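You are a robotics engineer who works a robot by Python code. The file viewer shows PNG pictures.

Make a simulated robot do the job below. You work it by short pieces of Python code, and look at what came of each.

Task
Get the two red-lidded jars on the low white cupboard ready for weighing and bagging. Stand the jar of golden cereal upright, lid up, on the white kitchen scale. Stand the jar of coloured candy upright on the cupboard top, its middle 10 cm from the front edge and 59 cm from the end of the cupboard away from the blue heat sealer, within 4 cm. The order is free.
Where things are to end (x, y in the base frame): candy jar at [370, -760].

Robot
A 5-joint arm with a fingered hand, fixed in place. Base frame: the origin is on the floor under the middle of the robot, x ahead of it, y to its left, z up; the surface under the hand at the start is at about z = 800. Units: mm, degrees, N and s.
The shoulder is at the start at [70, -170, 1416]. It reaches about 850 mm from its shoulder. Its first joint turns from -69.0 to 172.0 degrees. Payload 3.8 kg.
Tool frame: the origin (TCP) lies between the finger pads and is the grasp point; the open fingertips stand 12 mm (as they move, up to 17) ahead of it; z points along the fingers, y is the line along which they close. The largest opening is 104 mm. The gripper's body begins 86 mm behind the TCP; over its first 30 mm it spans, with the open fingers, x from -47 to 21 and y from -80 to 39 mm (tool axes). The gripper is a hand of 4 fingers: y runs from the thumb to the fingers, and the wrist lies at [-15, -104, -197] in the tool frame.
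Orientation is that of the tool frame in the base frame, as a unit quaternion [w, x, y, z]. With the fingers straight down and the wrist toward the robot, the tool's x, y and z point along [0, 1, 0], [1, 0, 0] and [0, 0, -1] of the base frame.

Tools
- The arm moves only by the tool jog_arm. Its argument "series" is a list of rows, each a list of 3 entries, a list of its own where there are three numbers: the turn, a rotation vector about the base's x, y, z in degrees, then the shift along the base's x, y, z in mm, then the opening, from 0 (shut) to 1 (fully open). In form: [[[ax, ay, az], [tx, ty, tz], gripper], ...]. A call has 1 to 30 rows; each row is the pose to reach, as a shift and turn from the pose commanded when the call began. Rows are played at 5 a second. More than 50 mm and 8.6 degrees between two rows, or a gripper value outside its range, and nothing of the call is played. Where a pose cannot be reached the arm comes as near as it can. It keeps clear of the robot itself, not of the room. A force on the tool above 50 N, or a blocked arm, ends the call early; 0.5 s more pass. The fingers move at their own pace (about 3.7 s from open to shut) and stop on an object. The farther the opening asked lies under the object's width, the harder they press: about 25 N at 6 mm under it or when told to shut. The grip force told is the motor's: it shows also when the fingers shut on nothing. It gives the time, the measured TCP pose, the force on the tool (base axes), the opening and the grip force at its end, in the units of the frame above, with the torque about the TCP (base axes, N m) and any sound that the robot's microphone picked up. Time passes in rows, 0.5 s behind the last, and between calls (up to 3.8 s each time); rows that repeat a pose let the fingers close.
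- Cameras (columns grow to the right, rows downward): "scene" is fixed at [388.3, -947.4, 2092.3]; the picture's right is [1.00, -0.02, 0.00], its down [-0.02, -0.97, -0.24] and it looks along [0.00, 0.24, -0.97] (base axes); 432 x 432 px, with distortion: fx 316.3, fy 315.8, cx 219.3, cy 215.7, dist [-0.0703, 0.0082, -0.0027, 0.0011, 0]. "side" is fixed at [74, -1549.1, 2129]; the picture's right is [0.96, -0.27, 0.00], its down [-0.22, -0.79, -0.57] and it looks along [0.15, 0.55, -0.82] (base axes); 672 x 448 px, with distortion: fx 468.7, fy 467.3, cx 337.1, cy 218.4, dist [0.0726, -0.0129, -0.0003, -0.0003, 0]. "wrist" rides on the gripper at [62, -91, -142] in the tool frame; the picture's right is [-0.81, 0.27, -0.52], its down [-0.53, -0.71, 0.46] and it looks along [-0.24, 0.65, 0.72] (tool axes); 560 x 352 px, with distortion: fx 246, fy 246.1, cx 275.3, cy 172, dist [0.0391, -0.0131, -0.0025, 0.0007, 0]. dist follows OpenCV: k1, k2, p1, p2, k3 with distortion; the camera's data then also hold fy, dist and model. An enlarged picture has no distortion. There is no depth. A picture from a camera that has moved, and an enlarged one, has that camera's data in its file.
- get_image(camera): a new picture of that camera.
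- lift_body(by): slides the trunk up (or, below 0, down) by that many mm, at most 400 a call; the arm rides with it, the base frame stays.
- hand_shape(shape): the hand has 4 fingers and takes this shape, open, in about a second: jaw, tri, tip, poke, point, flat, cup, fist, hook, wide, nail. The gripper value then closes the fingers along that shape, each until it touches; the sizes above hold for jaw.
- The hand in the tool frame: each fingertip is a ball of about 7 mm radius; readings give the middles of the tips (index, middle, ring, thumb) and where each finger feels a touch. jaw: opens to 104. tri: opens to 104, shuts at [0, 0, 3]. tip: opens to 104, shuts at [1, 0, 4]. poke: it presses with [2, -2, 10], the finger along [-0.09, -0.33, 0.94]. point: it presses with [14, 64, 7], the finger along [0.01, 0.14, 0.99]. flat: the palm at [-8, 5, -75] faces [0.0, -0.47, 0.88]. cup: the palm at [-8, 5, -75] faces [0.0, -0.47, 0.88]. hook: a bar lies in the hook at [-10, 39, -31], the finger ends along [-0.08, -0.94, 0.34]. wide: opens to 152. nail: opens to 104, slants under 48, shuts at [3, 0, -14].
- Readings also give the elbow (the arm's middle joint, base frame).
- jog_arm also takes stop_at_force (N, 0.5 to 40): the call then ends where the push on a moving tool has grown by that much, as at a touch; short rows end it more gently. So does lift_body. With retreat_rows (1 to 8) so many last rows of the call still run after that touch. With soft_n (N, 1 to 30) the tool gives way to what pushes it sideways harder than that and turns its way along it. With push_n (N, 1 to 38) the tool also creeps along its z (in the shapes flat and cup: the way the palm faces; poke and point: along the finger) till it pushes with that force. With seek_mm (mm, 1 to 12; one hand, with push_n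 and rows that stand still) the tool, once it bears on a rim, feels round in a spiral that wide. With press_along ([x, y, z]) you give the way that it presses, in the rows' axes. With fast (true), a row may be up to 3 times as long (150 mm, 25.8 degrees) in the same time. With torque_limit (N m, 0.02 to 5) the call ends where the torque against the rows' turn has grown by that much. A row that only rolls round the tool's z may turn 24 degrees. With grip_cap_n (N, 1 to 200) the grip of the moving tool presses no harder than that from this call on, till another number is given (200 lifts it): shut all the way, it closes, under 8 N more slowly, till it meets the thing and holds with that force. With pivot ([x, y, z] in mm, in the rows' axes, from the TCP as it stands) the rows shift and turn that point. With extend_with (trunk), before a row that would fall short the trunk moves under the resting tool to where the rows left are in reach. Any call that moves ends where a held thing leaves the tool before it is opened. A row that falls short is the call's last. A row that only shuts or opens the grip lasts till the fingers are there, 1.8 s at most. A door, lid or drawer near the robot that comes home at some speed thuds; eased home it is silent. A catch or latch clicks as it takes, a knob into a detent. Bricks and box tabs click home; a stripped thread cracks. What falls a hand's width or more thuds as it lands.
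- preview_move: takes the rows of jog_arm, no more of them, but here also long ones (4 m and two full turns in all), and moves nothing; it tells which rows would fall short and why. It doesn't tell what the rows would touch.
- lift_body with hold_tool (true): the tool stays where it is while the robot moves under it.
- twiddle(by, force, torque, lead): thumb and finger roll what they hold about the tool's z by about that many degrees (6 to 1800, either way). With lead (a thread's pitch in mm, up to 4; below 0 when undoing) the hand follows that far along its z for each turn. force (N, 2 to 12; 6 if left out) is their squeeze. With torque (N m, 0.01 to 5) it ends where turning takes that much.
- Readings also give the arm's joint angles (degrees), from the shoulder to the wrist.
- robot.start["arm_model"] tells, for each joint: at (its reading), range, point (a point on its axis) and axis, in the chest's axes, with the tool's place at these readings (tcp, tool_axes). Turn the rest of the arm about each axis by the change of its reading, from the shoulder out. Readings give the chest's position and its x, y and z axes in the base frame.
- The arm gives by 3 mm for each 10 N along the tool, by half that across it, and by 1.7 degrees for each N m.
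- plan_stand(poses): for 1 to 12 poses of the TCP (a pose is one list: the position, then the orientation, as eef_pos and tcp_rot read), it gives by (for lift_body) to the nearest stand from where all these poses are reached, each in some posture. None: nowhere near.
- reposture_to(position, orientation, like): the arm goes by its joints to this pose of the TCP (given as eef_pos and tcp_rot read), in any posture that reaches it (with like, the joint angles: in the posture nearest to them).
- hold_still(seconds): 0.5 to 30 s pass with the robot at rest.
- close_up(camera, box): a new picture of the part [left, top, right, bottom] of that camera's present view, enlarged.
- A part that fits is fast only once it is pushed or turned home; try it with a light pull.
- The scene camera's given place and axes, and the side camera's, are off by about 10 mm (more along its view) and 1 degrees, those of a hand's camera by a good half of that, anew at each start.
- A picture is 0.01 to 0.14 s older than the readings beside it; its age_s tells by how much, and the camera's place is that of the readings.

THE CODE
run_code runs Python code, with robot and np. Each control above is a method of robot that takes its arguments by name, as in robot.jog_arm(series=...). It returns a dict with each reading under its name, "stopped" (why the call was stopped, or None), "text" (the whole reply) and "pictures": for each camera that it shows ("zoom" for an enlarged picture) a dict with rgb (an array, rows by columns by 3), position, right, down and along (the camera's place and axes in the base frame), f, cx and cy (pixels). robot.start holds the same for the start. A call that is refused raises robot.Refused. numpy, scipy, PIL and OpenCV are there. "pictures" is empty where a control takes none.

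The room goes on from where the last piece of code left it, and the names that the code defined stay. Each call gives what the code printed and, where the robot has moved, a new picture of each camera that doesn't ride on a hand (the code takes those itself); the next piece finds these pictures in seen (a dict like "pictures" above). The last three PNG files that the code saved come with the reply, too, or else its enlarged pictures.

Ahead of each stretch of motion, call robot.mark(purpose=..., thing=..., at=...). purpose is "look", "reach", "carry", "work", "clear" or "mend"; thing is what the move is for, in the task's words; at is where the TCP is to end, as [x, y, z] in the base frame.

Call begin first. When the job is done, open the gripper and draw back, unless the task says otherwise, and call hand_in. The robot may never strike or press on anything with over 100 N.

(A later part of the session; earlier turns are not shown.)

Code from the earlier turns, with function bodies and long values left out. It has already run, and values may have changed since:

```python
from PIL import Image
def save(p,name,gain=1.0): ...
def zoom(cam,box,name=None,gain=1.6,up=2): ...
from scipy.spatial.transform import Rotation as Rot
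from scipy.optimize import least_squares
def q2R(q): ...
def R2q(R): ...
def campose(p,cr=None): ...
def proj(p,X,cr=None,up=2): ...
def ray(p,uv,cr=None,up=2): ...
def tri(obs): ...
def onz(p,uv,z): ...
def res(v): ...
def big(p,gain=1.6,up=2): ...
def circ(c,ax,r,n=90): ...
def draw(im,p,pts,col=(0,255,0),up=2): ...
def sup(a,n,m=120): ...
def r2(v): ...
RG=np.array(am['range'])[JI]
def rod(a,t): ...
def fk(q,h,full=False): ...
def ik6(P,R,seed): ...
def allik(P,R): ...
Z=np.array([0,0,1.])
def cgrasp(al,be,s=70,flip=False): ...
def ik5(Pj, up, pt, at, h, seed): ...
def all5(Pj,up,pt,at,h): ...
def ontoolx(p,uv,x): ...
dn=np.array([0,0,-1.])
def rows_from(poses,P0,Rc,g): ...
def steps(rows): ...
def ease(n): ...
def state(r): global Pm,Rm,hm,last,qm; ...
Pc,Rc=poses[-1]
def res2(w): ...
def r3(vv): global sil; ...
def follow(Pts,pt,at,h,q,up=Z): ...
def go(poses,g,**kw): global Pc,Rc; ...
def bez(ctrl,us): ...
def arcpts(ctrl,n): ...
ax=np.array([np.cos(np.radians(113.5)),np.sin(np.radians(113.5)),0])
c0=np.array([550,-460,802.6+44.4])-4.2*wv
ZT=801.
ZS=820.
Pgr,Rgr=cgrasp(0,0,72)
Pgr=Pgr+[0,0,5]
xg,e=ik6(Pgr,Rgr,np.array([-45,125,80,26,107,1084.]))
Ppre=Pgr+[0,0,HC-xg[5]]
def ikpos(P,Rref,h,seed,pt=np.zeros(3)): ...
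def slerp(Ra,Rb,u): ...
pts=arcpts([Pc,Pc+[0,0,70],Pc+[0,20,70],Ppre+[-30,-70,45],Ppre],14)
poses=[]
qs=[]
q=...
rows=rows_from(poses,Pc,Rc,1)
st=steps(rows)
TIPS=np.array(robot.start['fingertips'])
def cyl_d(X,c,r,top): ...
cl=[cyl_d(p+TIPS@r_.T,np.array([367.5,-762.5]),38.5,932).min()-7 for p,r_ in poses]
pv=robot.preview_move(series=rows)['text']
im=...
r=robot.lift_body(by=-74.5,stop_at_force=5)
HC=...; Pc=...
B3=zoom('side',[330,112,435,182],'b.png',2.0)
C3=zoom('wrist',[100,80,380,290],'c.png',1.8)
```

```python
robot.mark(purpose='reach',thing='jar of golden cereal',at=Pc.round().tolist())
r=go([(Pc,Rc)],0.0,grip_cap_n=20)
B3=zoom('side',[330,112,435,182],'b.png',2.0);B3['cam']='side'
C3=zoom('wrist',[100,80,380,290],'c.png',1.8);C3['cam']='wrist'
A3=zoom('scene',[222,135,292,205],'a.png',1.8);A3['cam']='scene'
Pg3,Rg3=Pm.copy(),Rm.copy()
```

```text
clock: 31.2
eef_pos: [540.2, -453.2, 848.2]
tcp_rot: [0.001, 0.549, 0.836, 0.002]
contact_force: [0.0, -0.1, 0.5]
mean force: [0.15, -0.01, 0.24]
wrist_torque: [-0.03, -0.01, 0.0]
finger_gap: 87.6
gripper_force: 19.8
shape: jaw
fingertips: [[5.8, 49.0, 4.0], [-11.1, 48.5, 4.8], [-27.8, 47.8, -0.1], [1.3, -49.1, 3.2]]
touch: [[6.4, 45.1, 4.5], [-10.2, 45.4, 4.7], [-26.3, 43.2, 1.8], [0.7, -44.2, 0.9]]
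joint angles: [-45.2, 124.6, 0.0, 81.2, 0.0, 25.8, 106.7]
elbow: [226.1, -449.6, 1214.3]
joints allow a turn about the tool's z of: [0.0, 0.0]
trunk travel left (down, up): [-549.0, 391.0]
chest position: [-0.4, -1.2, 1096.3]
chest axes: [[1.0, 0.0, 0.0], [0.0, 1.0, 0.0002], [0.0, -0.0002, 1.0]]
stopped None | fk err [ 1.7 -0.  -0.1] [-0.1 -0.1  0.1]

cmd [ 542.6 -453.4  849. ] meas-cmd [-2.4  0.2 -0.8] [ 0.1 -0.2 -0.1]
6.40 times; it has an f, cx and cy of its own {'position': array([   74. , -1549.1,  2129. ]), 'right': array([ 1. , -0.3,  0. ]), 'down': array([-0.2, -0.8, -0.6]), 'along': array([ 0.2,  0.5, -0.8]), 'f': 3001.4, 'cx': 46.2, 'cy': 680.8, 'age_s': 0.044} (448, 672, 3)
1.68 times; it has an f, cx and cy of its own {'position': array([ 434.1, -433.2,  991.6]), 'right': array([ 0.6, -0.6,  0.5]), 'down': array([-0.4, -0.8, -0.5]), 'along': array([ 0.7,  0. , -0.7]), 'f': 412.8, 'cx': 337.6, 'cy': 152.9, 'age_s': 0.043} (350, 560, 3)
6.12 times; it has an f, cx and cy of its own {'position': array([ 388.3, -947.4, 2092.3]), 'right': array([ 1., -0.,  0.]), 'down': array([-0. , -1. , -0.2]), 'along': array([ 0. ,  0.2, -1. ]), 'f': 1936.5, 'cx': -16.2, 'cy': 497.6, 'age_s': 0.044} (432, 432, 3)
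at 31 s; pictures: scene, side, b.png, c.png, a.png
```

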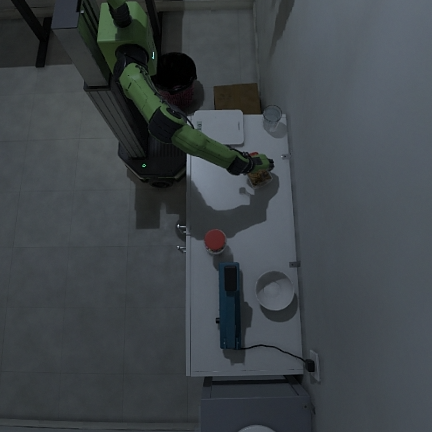

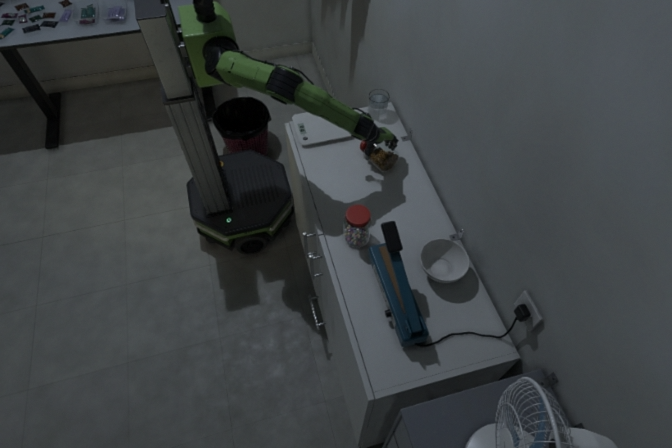

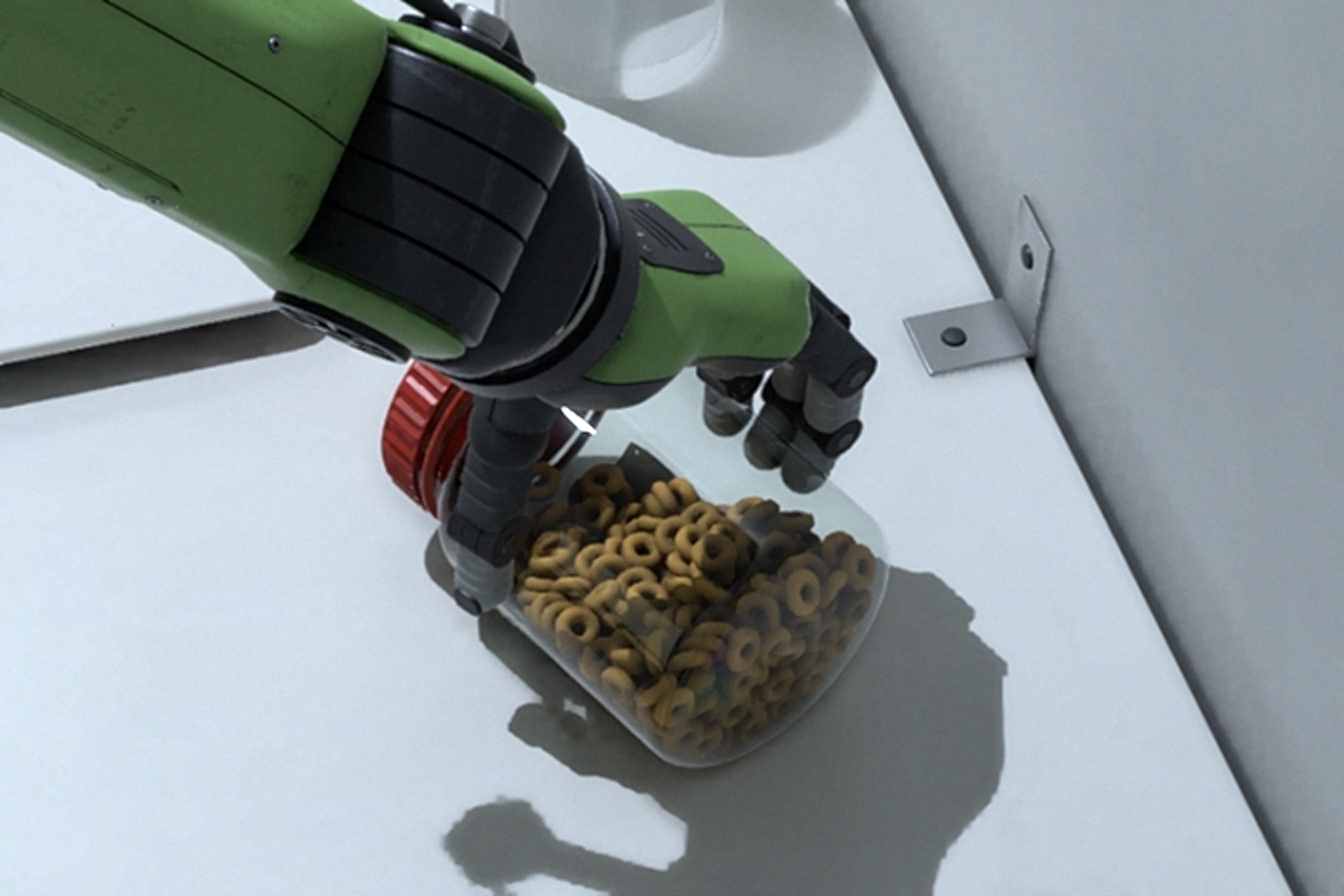

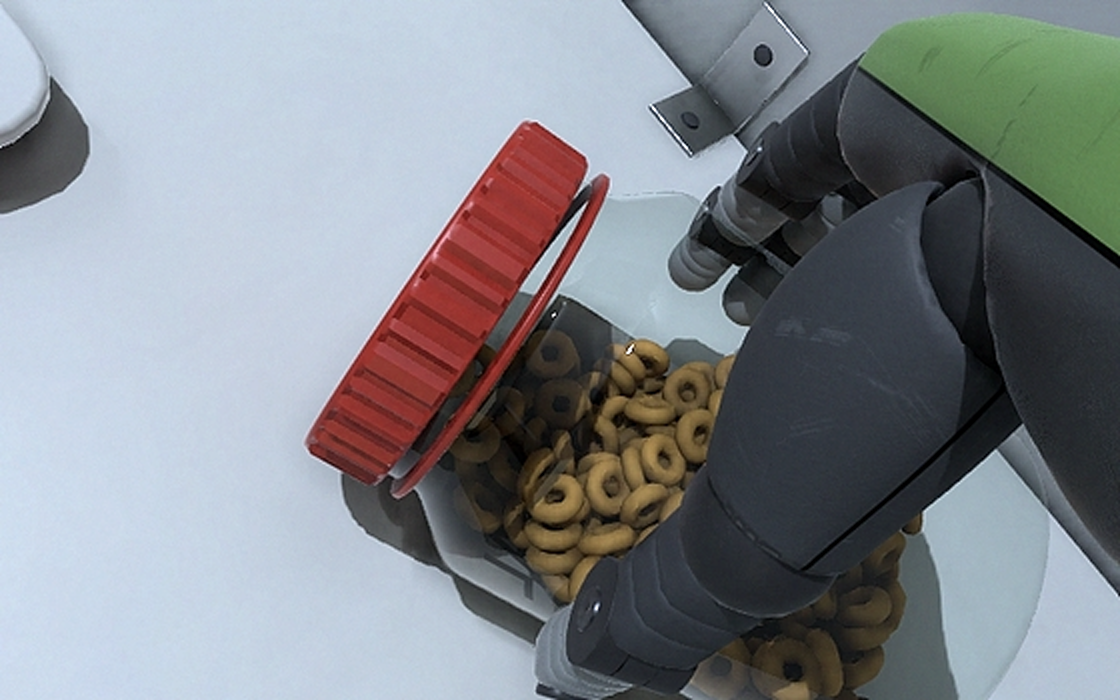

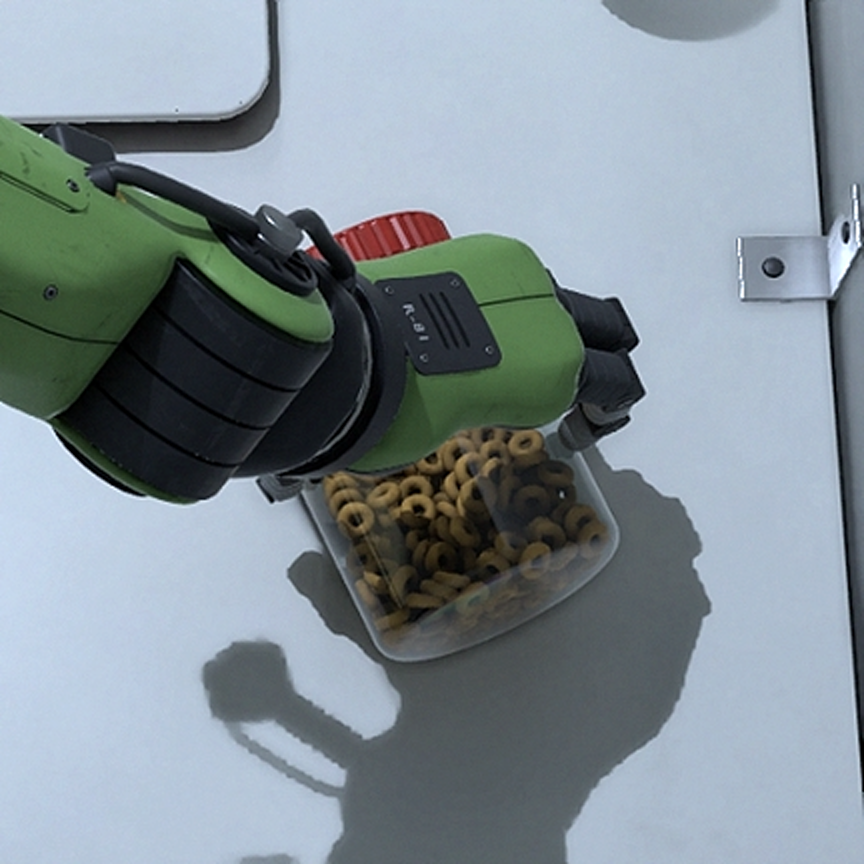

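```python
pb=np.array([-72.,0,3.3]);at=np.array([1.,0,0])
SC=np.array([400,-244,ZS])
qe,e=ik5(SC+[0,0,14],Z,pb,at,HC,np.array([-28,72,107,40,146.]));Pe,Re=fk(qe,HC);print(qe,e,Pe)
N=22
pts=arcpts([Pc,Pc+[0,0,110],Pe+[35,-60,90],Pe+[0,0,40],Pe],N)
q=qm.copy();poses=[];qs=[]
us=ease(N)
for P,u in zip(pts,us):
    uu=np.clip(u/0.93,0,1);uu=0.5*uu+0.5*uu*uu*(3-2*uu)
    q=ikpos(P,slerp(Rc,Re,uu),HC,q);qs.append(q);poses.append(fk(q,HC))
rows=rows_from(poses,Pc,Rc,0);st=steps(rows);print(st)
JP=np.vstack([circ(pb+t*at,at,rr,24) for t,rr in ((0,44.5),(100,44.5),(131,38.5))])
HP=[((-15,-105,-197),52),((-15,-62,-140),42),((-15,-20,-105),35),((-15,20,-80),32),((-30,56,-44),12),((-28,50,0),9),((0,-50,3),10),((62,-91,-142),28)]
def floor_z(X): return np.where((X[...,0]>270)&(X[...,0]<512)&(X[...,1]>-336),ZS,ZT)
for (p,r_),q in zip(poses,qs):
    X=p+JP@r_.T;Hc=np.array([p+r_@np.array(c) for c,_ in HP]);Hr=np.array([x for _,x in HP])
    el=fk(q,HC,True)[2][2]
    print(p,q,'tilt',round(np.degrees(np.arccos(np.clip(r_[2,0],-1,1)))),'jar clr',round((X[:,2]-floor_z(X)).min()),'hand',round((Hc[:,2]-Hr-floor_z(Hc)).min()),'glass',round(cyl_d(X,np.array([620,-220]),42,892).min()),'elbow',el)
print(robot.preview_move(series=rows)['text'])
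```

```text
[-26.1  74.9 105.1  47.  150.1] 7.033366270767019e-13 [ 400.3 -247.3  906. ]
[(2.0, 0.4), (5.7, 1.1), (9.1, 1.8), (12.0, 2.6), (14.6, 3.5), (16.8, 4.4), (18.7, 5.3), (20.2, 6.2), (21.3, 7.2), (22.1, 8.0), (22.4, 8.6), (22.4, 8.7), (22.1, 8.3), (21.3, 7.5), (20.2, 6.4), (18.7, 5.1), (16.8, 3.8), (14.6, 2.7), (12.0, 1.2), (9.0, 1.0), (5.7, 0.8), (2.0, 0.3)]
[ 542.5 -453.4  851. ] [-45.2 124.9  80.6  26.8 107.2] tilt 90 jar clr 2 hand 37 glass 135 elbow [ 228.6 -447.9 1212.5]
[ 542.4 -453.1  856.7] [-44.7 124.8  79.9  28.5 107.9] tilt 89 jar clr 6 hand 42 glass 135 elbow [ 227.1 -448.4 1213.5]
[ 541.6 -452.1  865.7] [-43.8 124.5  78.9  31.2 109.1] tilt 87 jar clr 13 hand 51 glass 134 elbow [ 224.6 -449.1 1215.1]
[ 539.7 -449.6  877.3] [-42.7 124.2  77.8  34.5 111. ] tilt 84 jar clr 22 hand 62 glass 132 elbow [ 221.  -450.3 1217. ]
[ 536.2 -444.7  890.6] [-41.2 123.7  77.   38.2 113.5] tilt 81 jar clr 31 hand 75 glass 129 elbow [ 216. -452. 1219.]
[ 530.6 -437.   904.5] [-39.3 122.8  76.8  41.8 116.7] tilt 77 jar clr 40 hand 89 glass 125 elbow [ 209.2 -454.9 1220.3]
[ 523.  -426.5  918. ] [-37.  121.4  77.3  45.  120.5] tilt 71 jar clr 49 hand 101 glass 122 elbow [ 199.9 -459.4 1220. ]
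[ 513.6 -413.4  930.2] [-34.4 119.3  78.6  47.6 124.7] tilt 65 jar clr 56 hand 111 glass 121 elbow [ 188.  -465.7 1216.9]
[ 502.8 -398.3  940.5] [-31.5 116.3  80.7  49.6 129.4] tilt 58 jar clr 61 hand 119 glass 124 elbow [ 173.7 -473.9 1209.3]
[ 491.  -381.6  948.8] [-28.6 112.4  83.2  51.1 134.2] tilt 51 jar clr 65 hand 124 glass 124 elbow [ 157.7 -483.4 1196.1]
[ 478.5 -363.9  954.8] [-25.8 107.7  86.   52.3 139. ] tilt 42 jar clr 69 hand 127 glass 127 elbow [ 141.5 -492.9 1177. ]
[ 465.9 -345.7  958.4] [-23.4 102.6  88.7  53.4 143.5] tilt 34 jar clr 71 hand 128 glass 132 elbow [ 126.5 -500.8 1152.9]
[ 453.4 -327.6  959.6] [-21.7  97.4  91.5  54.2 147.5] tilt 25 jar clr 54 hand 108 glass 122 elbow [ 113.5 -506.2 1126.3]
[ 441.3 -310.   958.4] [-20.6  92.4  94.1  54.6 150.6] tilt 18 jar clr 55 hand 105 glass 117 elbow [ 102.6 -508.7 1099.4]
[ 430.2 -293.5  954.9] [-20.4  87.8  96.7  54.5 152.7] tilt 11 jar clr 55 hand 100 glass 118 elbow [  93.2 -508.8 1074.3]
[ 420.4 -278.7  949. ] [-20.8  83.8  99.1  53.9 153.9] tilt 6 jar clr 52 hand 93 glass 120 elbow [  84.6 -507.1 1052.1]
[ 412.3 -266.3  941.1] [-21.7  80.4 101.2  52.8 154.1] tilt 3 jar clr 47 hand 80 glass 125 elbow [  76.6 -504.3 1033.3]
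[ 406.2 -256.9  931.7] [-22.9  77.7 102.9  51.3 153.7] tilt 1 jar clr 39 hand 62 glass 130 elbow [  69.  -501.2 1018.4]
[ 402.5 -250.9  922. ] [-24.2  76.2 104.1  49.6 152.5] tilt 1 jar clr 29 hand 51 glass 133 elbow [  63.7 -499.3 1010.7]
[ 400.8 -248.1  913.6] [-25.3  75.5 104.8  48.2 151.2] tilt 0 jar clr 21 hand 44 glass 135 elbow [  60.4 -498.3 1007.2]
[ 400.4 -247.3  908. ] [-25.9  75.1 105.   47.3 150.4] tilt 0 jar clr 16 hand 40 glass 135 elbow [  58.3 -497.6 1005.1]
[ 400.3 -247.3  906. ] [-26.1  74.9 105.1  47.  150.1] tilt 0 jar clr 14 hand 38 glass 135 elbow [  57.6 -497.4 1004.3]
every row is in reach
fingertips at the last pose, as now bent (base frame): [[448.0, -239.0, 911.0], [449.0, -239.0, 894.0], [448.0, -243.0, 877.0], [351.0, -248.0, 906.0]]
at 31 s; pictures: scene, side
```

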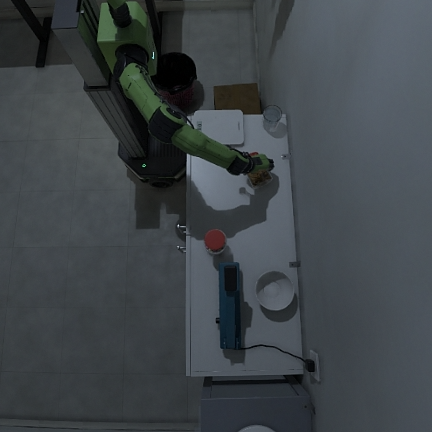

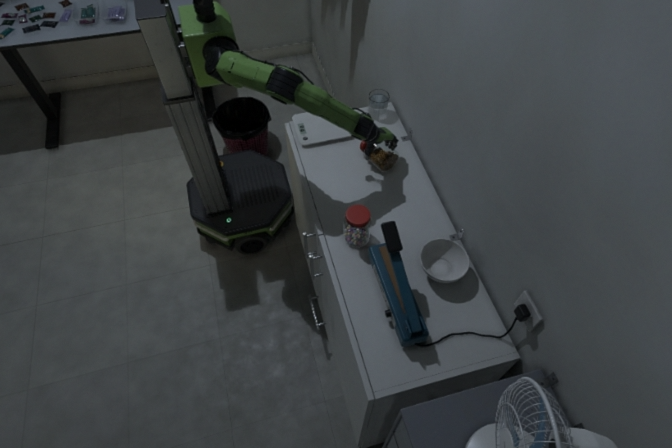

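```python
N=24
pts=arcpts([Pc,Pc+[0,0,110],Pe+[35,-60,80],Pe+[0,0,35],Pe],N)
q=qm.copy();poses=[];qs=[]
for P,u in zip(pts,ease(N)):
    uu=np.clip(u/0.93,0,1);uu=0.5*uu+0.5*uu*uu*(3-2*uu)
    q=ikpos(P,slerp(Rc,Re,uu),HC,q);qs.append(q);poses.append(fk(q,HC))
rows=rows_from(poses,Pc,Rc,0);st=steps(rows);print(max(s[1] for s in st))
pv=robot.preview_move(series=rows)['text'];print(pv)
if pv.startswith('every row') and max(s[1] for s in st)<8.5:
    robot.mark(purpose='carry',thing='jar of golden cereal',at=[400,-247,892])
    r=go(poses,0.0)
B4=zoom('side',[270,75,390,165],'b.png',2.0);B4['cam']='side'
C4=zoom('wrist',[100,80,380,290],'c.png',1.8);C4['cam']='wrist'
A4=zoom('scene',[178,88,268,178],'a.png',1.8);A4['cam']='scene'
```

```text
8.0
every row is in reach
fingertips at the last pose, as now bent (base frame): [[448.0, -239.0, 911.0], [449.0, -239.0, 894.0], [448.0, -243.0, 877.0], [351.0, -248.0, 906.0]]
clock: 36.4
eef_pos: [399.7, -247.3, 904.9]
tcp_rot: [-0.522, 0.475, 0.524, 0.477]
contact_force: [0.6, 0.3, -1.1]
wrist_torque: [-0.01, 0.02, 0.01]
finger_gap: 85.1
gripper_force: 20.0
shape: jaw
fingertips: [[5.8, 49.0, 4.0], [-10.6, 50.4, 3.7], [-28.0, 48.6, 0.2], [1.0, -47.9, 3.4]]
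touch: [[6.1, 45.1, 4.9], [-10.1, 44.7, 5.5], [-28.7, 44.1, 0.9], [1.2, -43.3, 0.0]]
joint angles: [-26.3, 74.7, 0.0, 105.1, 0.0, 47.0, 149.8]
elbow: [57.9, -494.8, 1003.9]
joints allow a turn about the tool's z of: [0.0, 0.0]
trunk travel left (down, up): [-549.0, 391.0]
chest position: [-0.6, -1.1, 1095.9]
chest axes: [[1.0, 0.0, 0.0002], [0.0, 1.0, 0.0001], [-0.0002, -0.0001, 1.0]]
stopped None | fk err [-0.2  0.2 -0.9] [0.  0.1 0.1]

cmd [ 400.3 -247.3  906. ] meas-cmd [-0.6 -0.  -1.1] [ 0.  -0.2 -0.2]
5.01 times; it has an f, cx and cy of its own {'position': array([   74. , -1549.1,  2129. ]), 'right': array([ 1. , -0.3,  0. ]), 'down': array([-0.2, -0.8, -0.6]), 'along': array([ 0.2,  0.5, -0.8]), 'f': 2348.5, 'cx': 371.3, 'cy': 715.7, 'age_s': 0.018} (448, 672, 3)
1.68 times; it has an f, cx and cy of its own {'position': array([ 324.5, -398.4,  967.3]), 'right': array([ 0.3, -0.5, -0.8]), 'down': array([-0.8,  0.4, -0.5]), 'along': array([ 0.6,  0.8, -0.2]), 'f': 412.8, 'cx': 337.6, 'cy': 152.9, 'age_s': 0.017} (350, 560, 3)
4.73 times; it has an f, cx and cy of its own {'position': array([ 388.3, -947.4, 2092.3]), 'right': array([ 1., -0.,  0.]), 'down': array([-0. , -1. , -0.2]), 'along': array([ 0. ,  0.2, -1. ]), 'f': 1495.2, 'cx': 198.7, 'cy': 610.5, 'age_s': 0.018} (432, 432, 3)
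at 37 s; pictures: scene, side, b.png, c.png, a.png
```

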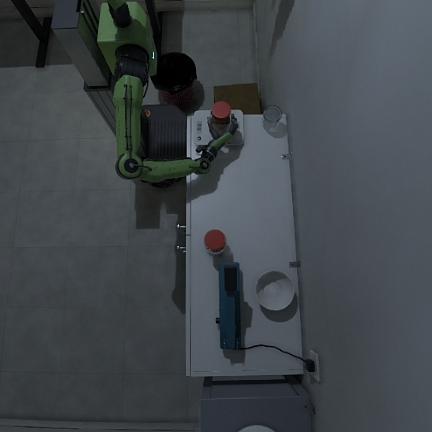

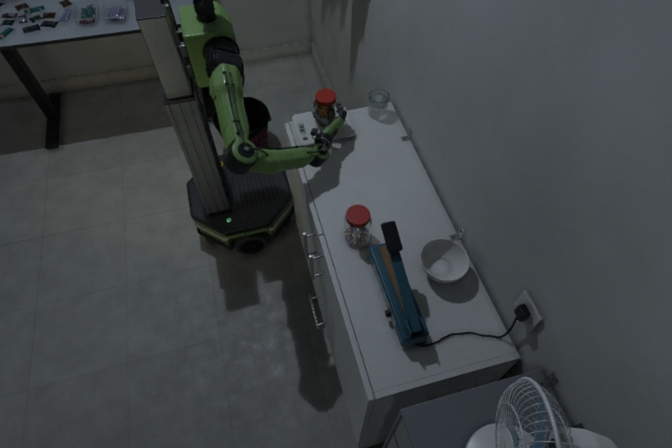

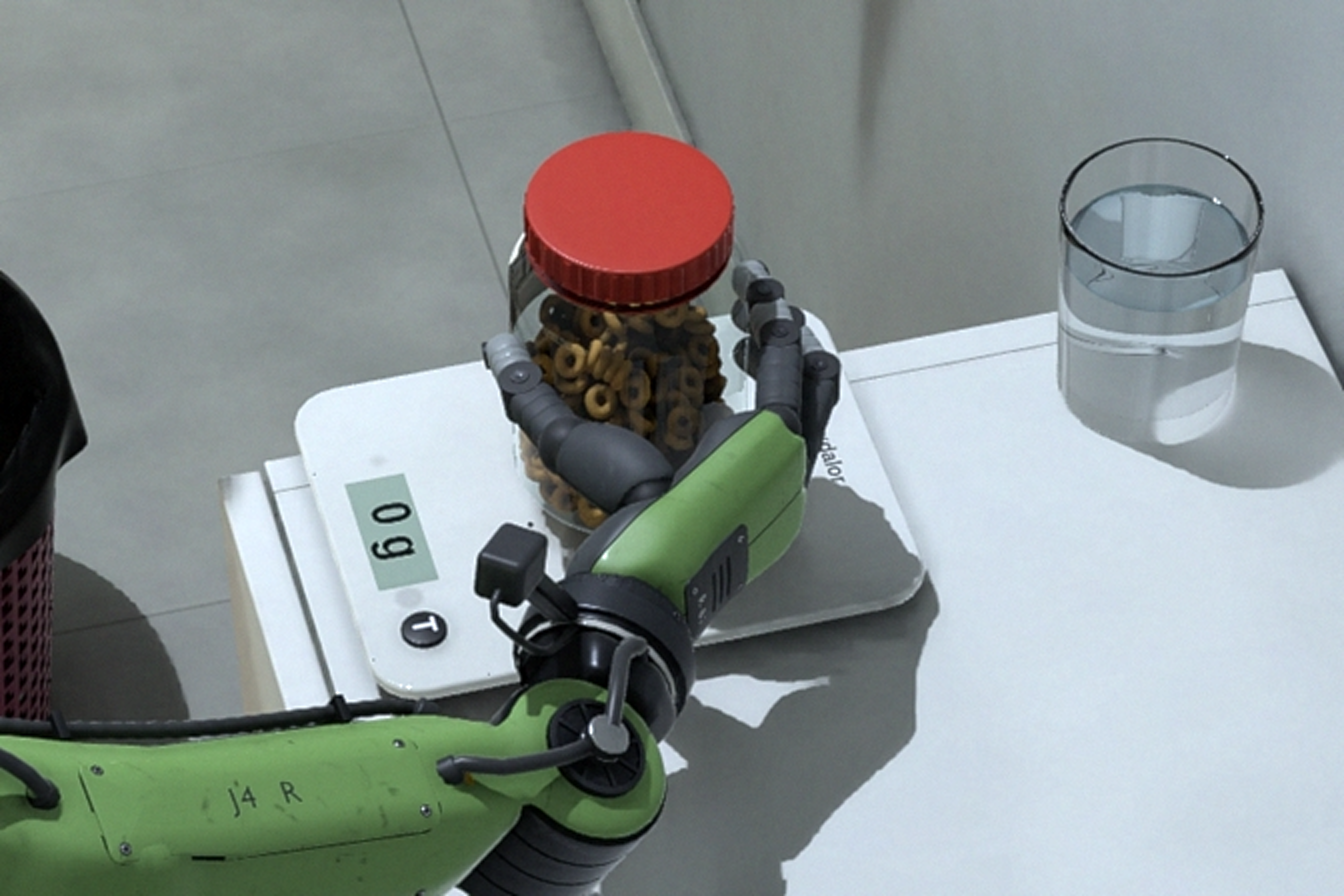

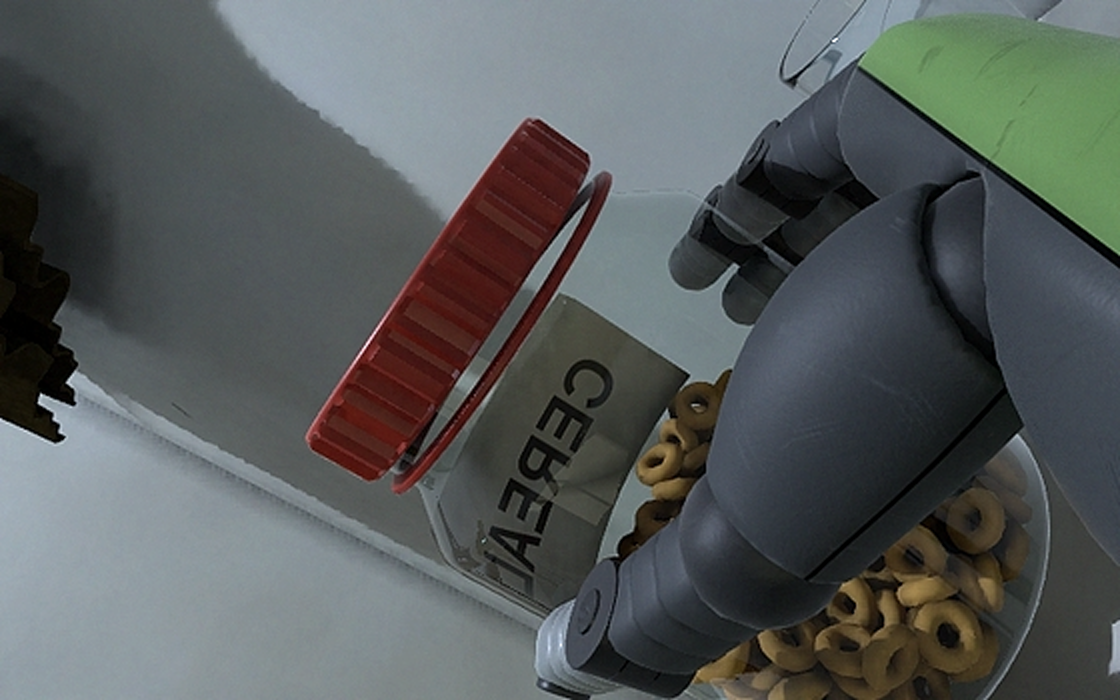

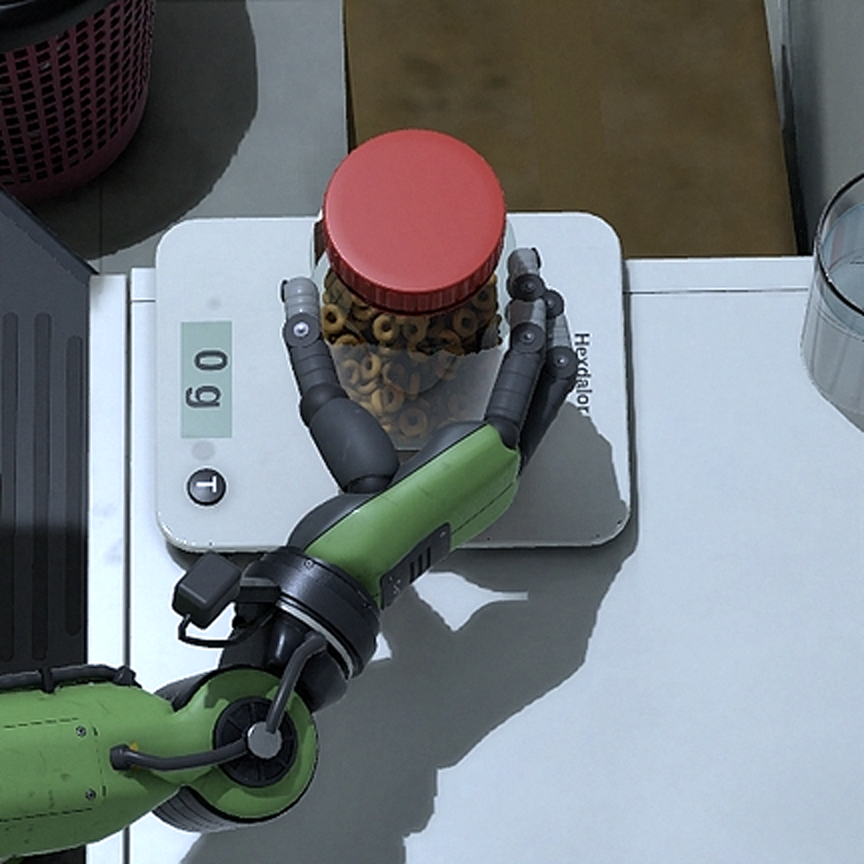

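```python
lid=tri([(A4,(415,211)),(B4,(630,202))]);print('lid',lid,(lid-Pm)@Rm)
poses,qs=follow([SC+[0,0,z] for z in (10,6,3,1,-1,-2.5,-4)],pb,at,HC,qm)
robot.mark(purpose='carry',thing='jar of golden cereal',at=[400,-247,892])
r=go(poses,0.0,stop_at_force=3)
B4=zoom('side',[270,75,390,165],'b.png',2.0);B4['cam']='side'
C4=zoom('wrist',[100,80,380,290],'c.png',1.8);C4['cam']='wrist'
```

```text
lid [ 401.4 -246.1  966.7] [61.8  2.1  1. ]
clock: 38.8
eef_pos: [399.3, -247.4, 888.1]
tcp_rot: [-0.51, 0.486, 0.511, 0.491]
contact_force: [0.2, 0.8, 1.8]
wrist_torque: [0.0, -0.09, 0.0]
finger_gap: 86.3
gripper_force: 19.9
shape: jaw
fingertips: [[5.8, 49.0, 4.0], [-10.6, 50.4, 3.7], [-28.0, 48.6, 0.2], [1.8, -49.8, 4.1]]
touch: [[5.9, 45.1, 5.6], [-10.3, 44.7, 5.9], [-27.1, 44.6, 0.9], [1.3, -44.7, 0.3]]
joint angles: [-27.5, 72.1, 0.0, 105.4, 0.0, 44.7, 147.2]
elbow: [49.4, -494.0, 990.1]
joints allow a turn about the tool's z of: [0.0, 0.0]
trunk travel left (down, up): [-549.0, 391.0]
chest position: [-0.7, -1.2, 1095.8]
chest axes: [[1.0, 0.0, 0.0003], [0.0, 1.0, 0.0001], [-0.0003, -0.0001, 1.0]]
stopped in row 7: the force on the tool changed by as much as was asked; the commanded pose now lies on the row's line, as far along as the tool got
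stopped stopped in row 7: the force on the tool changed by as much as was asked; the commanded pose now lies on the row's line, as far along as the tool got | fk err [0.1 1.  0.7] [-0.2 -0.2  0.1]

cmd [ 399.3 -247.4  888.1] meas-cmd [0. 0. 0.] [0. 0. 0.]
5.01 times; it has an f, cx and cy of its own {'position': array([   74. , -1549.1,  2129. ]), 'right': array([ 1. , -0.3,  0. ]), 'down': array([-0.2, -0.8, -0.6]), 'along': array([ 0.2,  0.5, -0.8]), 'f': 2348.5, 'cx': 371.3, 'cy': 715.7, 'age_s': 0.044} (448, 672, 3)
1.68 times; it has an f, cx and cy of its own {'position': array([ 315.5, -394.4,  950.9]), 'right': array([ 0.3, -0.5, -0.8]), 'down': array([-0.7,  0.4, -0.5]), 'along': array([ 0.6,  0.8, -0.2]), 'f': 412.8, 'cx': 337.6, 'cy': 152.9, 'age_s': 0.043} (350, 560, 3)
at 39 s; pictures: scene, side, b.png, c.png
```

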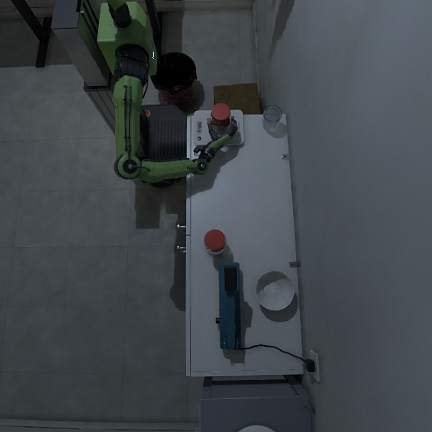

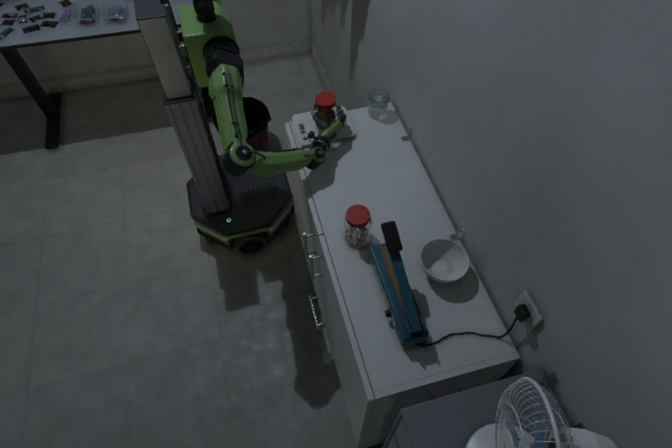

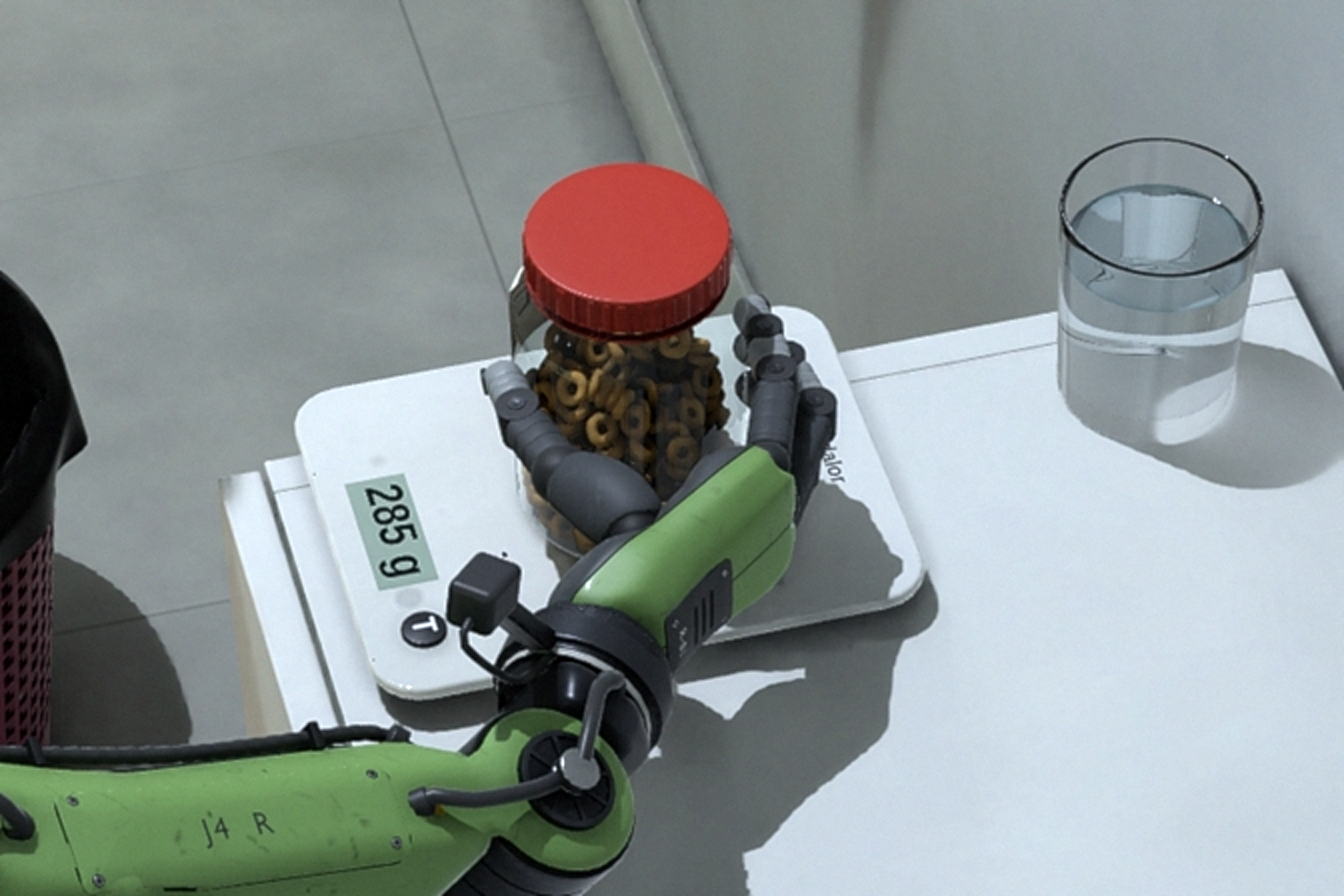

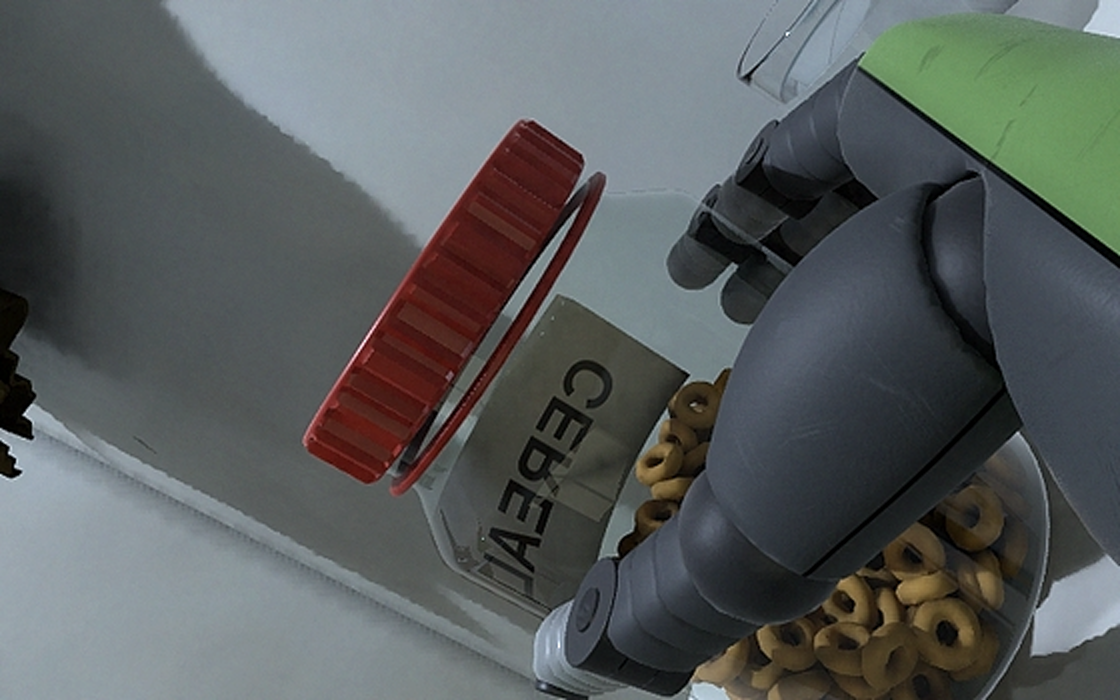

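```python
Jc=Pm+Rm@np.array([0,0.5,3.0])
N=10
dd=arcpts([[0,0],[55,2],[100,20],[125,75]],N)
Pend=None
q=qm.copy();poses=[];qs=[]
for d,up in dd:
    q=ikpos(Jc+[0,0,up],Rc,HC,q,pt=np.array([0,0.5+min(d,20)*0.03,3.0+d]));qs.append(q);poses.append(fk(q,HC))
rows=rows_from(poses,Pc,Rc,1);st=steps(rows);print(st)
FP=np.array([[6.1,59,2],[-10.9,59,4.8],[-27.3,60.2,0],[-1.2,-60.4,1.2]])
for (p,r_),q in zip(poses,qs):
    Hc=np.array([p+r_@np.array(c) for c,_ in HP]);Hr=np.array([x for _,x in HP]);pt_=fk(q,HC,True)[2]
    print(p,q,'tips',cyl_d(p+FP@r_.T,Jc[:2],44.5,951)-7,'hand',round((Hc[:,2]-Hr-floor_z(Hc)).min()),'elbow',pt_[2],'wrist',pt_[3])
print(robot.preview_move(series=rows)['text'])
```

```text
[(4.3, 0.1), (11.8, 0.7), (17.3, 0.7), (20.9, 0.7), (22.6, 0.7), (22.5, 0.7), (20.6, 0.7), (17.0, 0.7), (11.6, 0.5), (4.3, 0.2)]
[ 399.4 -251.7  888.3] [-27.4  72.1 104.3  45.9 147.5] tips [7.1 7.  8.7 9.8] hand 19 elbow [  48.1 -492.6  990.3] wrist [ 304.2 -453.6  871.6]
[ 399.8 -263.5  889. ] [-26.9  72.5 101.7  49.  148.2] tips [ 8.9  8.3 10.9 12.4] hand 18 elbow [  50.  -493.3  992.1] wrist [ 306.7 -466.2  871.3]
[ 401.  -280.6  891.2] [-26.1  73.1  98.1  53.  149.3] tips [15.7 14.4 17.9 19.2] hand 20 elbow [  53.1 -494.3  994.8] wrist [ 310.3 -484.3  872.5]
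[ 403.  -300.9  896. ] [-24.8  73.8  93.9  57.5 150.8] tips [28.1 26.2 30.2 31.2] hand 23 elbow [  57.1 -495.6  998.5] wrist [ 314.5 -505.5  876.4]
[ 405.5 -321.7  904.6] [-23.2  74.8  89.7  61.9 152.7] tips [43.7 41.4 45.8 46.5] hand 31 elbow [  62.1 -497.2 1003.3] wrist [ 319.2 -527.2  884.1]
[ 408.3 -340.3  917. ] [-21.4  76.   86.   65.8 154.9] tips [59.2 56.6 61.1 61.7] hand 43 elbow [  67.5 -498.9 1009.2] wrist [ 324.6 -546.7  895.8]
[ 411.2 -354.5  931.6] [-19.4  77.1  83.2  68.9 157.2] tips [71.8 69.1 73.6 74.1] hand 57 elbow [  72.7 -500.5 1015.6] wrist [ 330.1 -562.   909.8]
[ 413.7 -364.1  945.4] [-17.8  78.2  81.3  71.1 159.2] tips [80.6 77.7 82.3 82.7] hand 70 elbow [  76.9 -501.9 1021.4] wrist [ 335.  -572.4  923.3]
[ 415.4 -369.5  955.5] [-16.6  78.9  80.3  72.3 160.6] tips [86.3 82.7 87.3 87.7] hand 80 elbow [  79.7 -502.7 1025.7] wrist [ 338.4 -578.4  933.2]
[ 416.1 -371.3  959.4] [-16.1  79.2  79.9  72.8 161.1] tips [88.5 84.4 88.9 89.5] hand 84 elbow [  80.7 -503.  1027.3] wrist [ 339.7 -580.4  937. ]
every row is in reach
fingertips at the last pose, as now bent (base frame): [[465.0, -361.0, 967.0], [466.0, -360.0, 950.0], [465.0, -364.0, 933.0], [368.0, -374.0, 961.0]]
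at 39 s; pictures: scene, side
```

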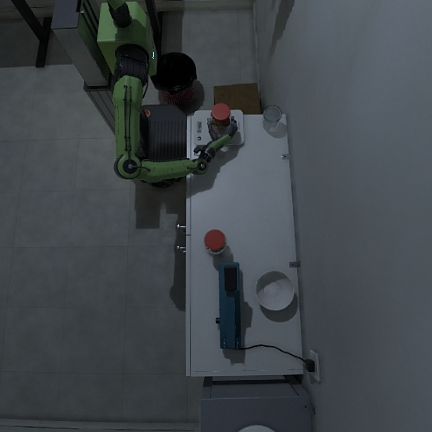

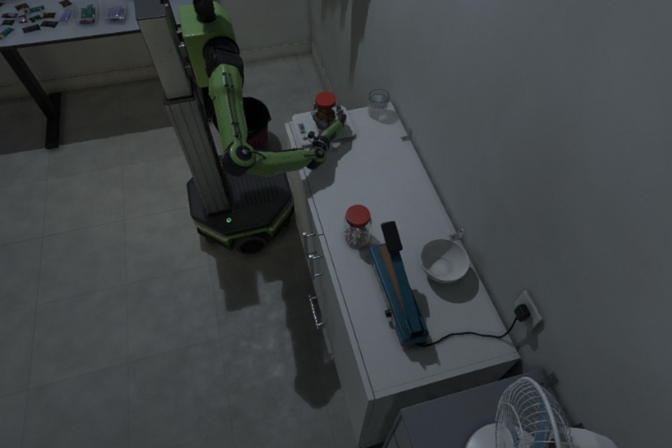

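```python
robot.mark(purpose='clear',thing='jar of golden cereal',at=poses[-1][0].round().tolist())
r=go([(Pc,Rc)],1.0)
ft=np.array(r['fingertips'])
if r['stopped'] is None and ft[0,1]-ft[3,1]>112:
    r=go(poses,1.0)
B5=zoom('side',[240,70,525,260],'b.png',2.0);B5['cam']='side'
A5=zoom('scene',[140,90,320,270],'a.png',1.8);A5['cam']='scene'
B6=zoom('side',[270,75,390,165],'c.png',2.0);B6['cam']='side'
```

```text
clock: 40.2
eef_pos: [399.5, -247.5, 887.7]
tcp_rot: [-0.51, 0.486, 0.511, 0.491]
contact_force: [0.4, 1.3, -0.4]
mean force: [-0.04, 0.0, 0.62]
wrist_torque: [0.02, 0.0, 0.02]
finger_gap: 101.7
gripper_force: 0.1
shape: jaw
fingertips: [[6.3, 58.9, 3.6], [-11.4, 58.4, 4.5], [-28.3, 59.1, -0.5], [-0.2, -59.0, 2.7]]
joint angles: [-27.6, 72.1, 0.0, 105.4, 0.0, 44.6, 147.4]
elbow: [49.4, -494.0, 990.1]
joints allow a turn about the tool's z of: [0.0, 0.0]
trunk travel left (down, up): [-549.0, 391.0]
chest position: [-0.4, -1.3, 1095.9]
chest axes: [[1.0, 0.0, 0.0], [0.0, 1.0, 0.0003], [0.0, -0.0003, 1.0]]
stopped None | fk err [-0.1  0.9  0.5] [-0.1  0.1 -0. ]

cmd [ 399.3 -247.4  888.1] meas-cmd [ 0.2 -0.1 -0.4] [0. 0. 0.]
clock: 42.7
eef_pos: [417.4, -371.5, 960.0]
tcp_rot: [0.539, -0.455, -0.528, -0.473]
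contact_force: [-0.1, 0.7, -0.2]
wrist_torque: [-0.03, 0.01, -0.02]
finger_gap: 101.7
gripper_force: 0.1
shape: jaw
fingertips: [[6.3, 58.9, 3.6], [-11.4, 58.4, 4.5], [-28.3, 59.1, -0.5], [-0.2, -59.0, 2.7]]
joint angles: [-16.0, 79.6, 0.0, 80.2, 0.0, 72.4, 161.5]
elbow: [83.0, -504.1, 1028.4]
joints allow a turn about the tool's z of: [0.0, 0.0]
trunk travel left (down, up): [-549.0, 391.0]
chest position: [0.1, -0.4, 1096.0]
chest axes: [[1.0, 0.0, 0.0], [0.0, 1.0, 0.0004], [0.0, -0.0004, 1.0]]
stopped None | fk err [0.2 1.1 1.3] [-0.1 -0.1 -0.1]

cmd [ 416.1 -371.3  959.4] meas-cmd [ 1.3 -0.2  0.6] [-0.1  0.3  0.1]
2.37 times; it has an f, cx and cy of its own {'position': array([   74. , -1549.1,  2129. ]), 'right': array([ 1. , -0.3,  0. ]), 'down': array([-0.2, -0.8, -0.6]), 'along': array([ 0.2,  0.5, -0.8]), 'f': 1108.9, 'cx': 230.5, 'cy': 349.3, 'age_s': 0.036} (448, 672, 3)
2.36 times; it has an f, cx and cy of its own {'position': array([ 388.3, -947.4, 2092.3]), 'right': array([ 1., -0.,  0.]), 'down': array([-0. , -1. , -0.2]), 'along': array([ 0. ,  0.2, -1. ]), 'f': 748.0, 'cx': 190.2, 'cy': 301.8, 'age_s': 0.036} (432, 432, 3)
5.01 times; it has an f, cx and cy of its own {'position': array([   74. , -1549.1,  2129. ]), 'right': array([ 1. , -0.3,  0. ]), 'down': array([-0.2, -0.8, -0.6]), 'along': array([ 0.2,  0.5, -0.8]), 'f': 2348.5, 'cx': 371.3, 'cy': 715.7, 'age_s': 0.036} (448, 672, 3)
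at 43 s; pictures: scene, side, b.png, a.png, c.png
```

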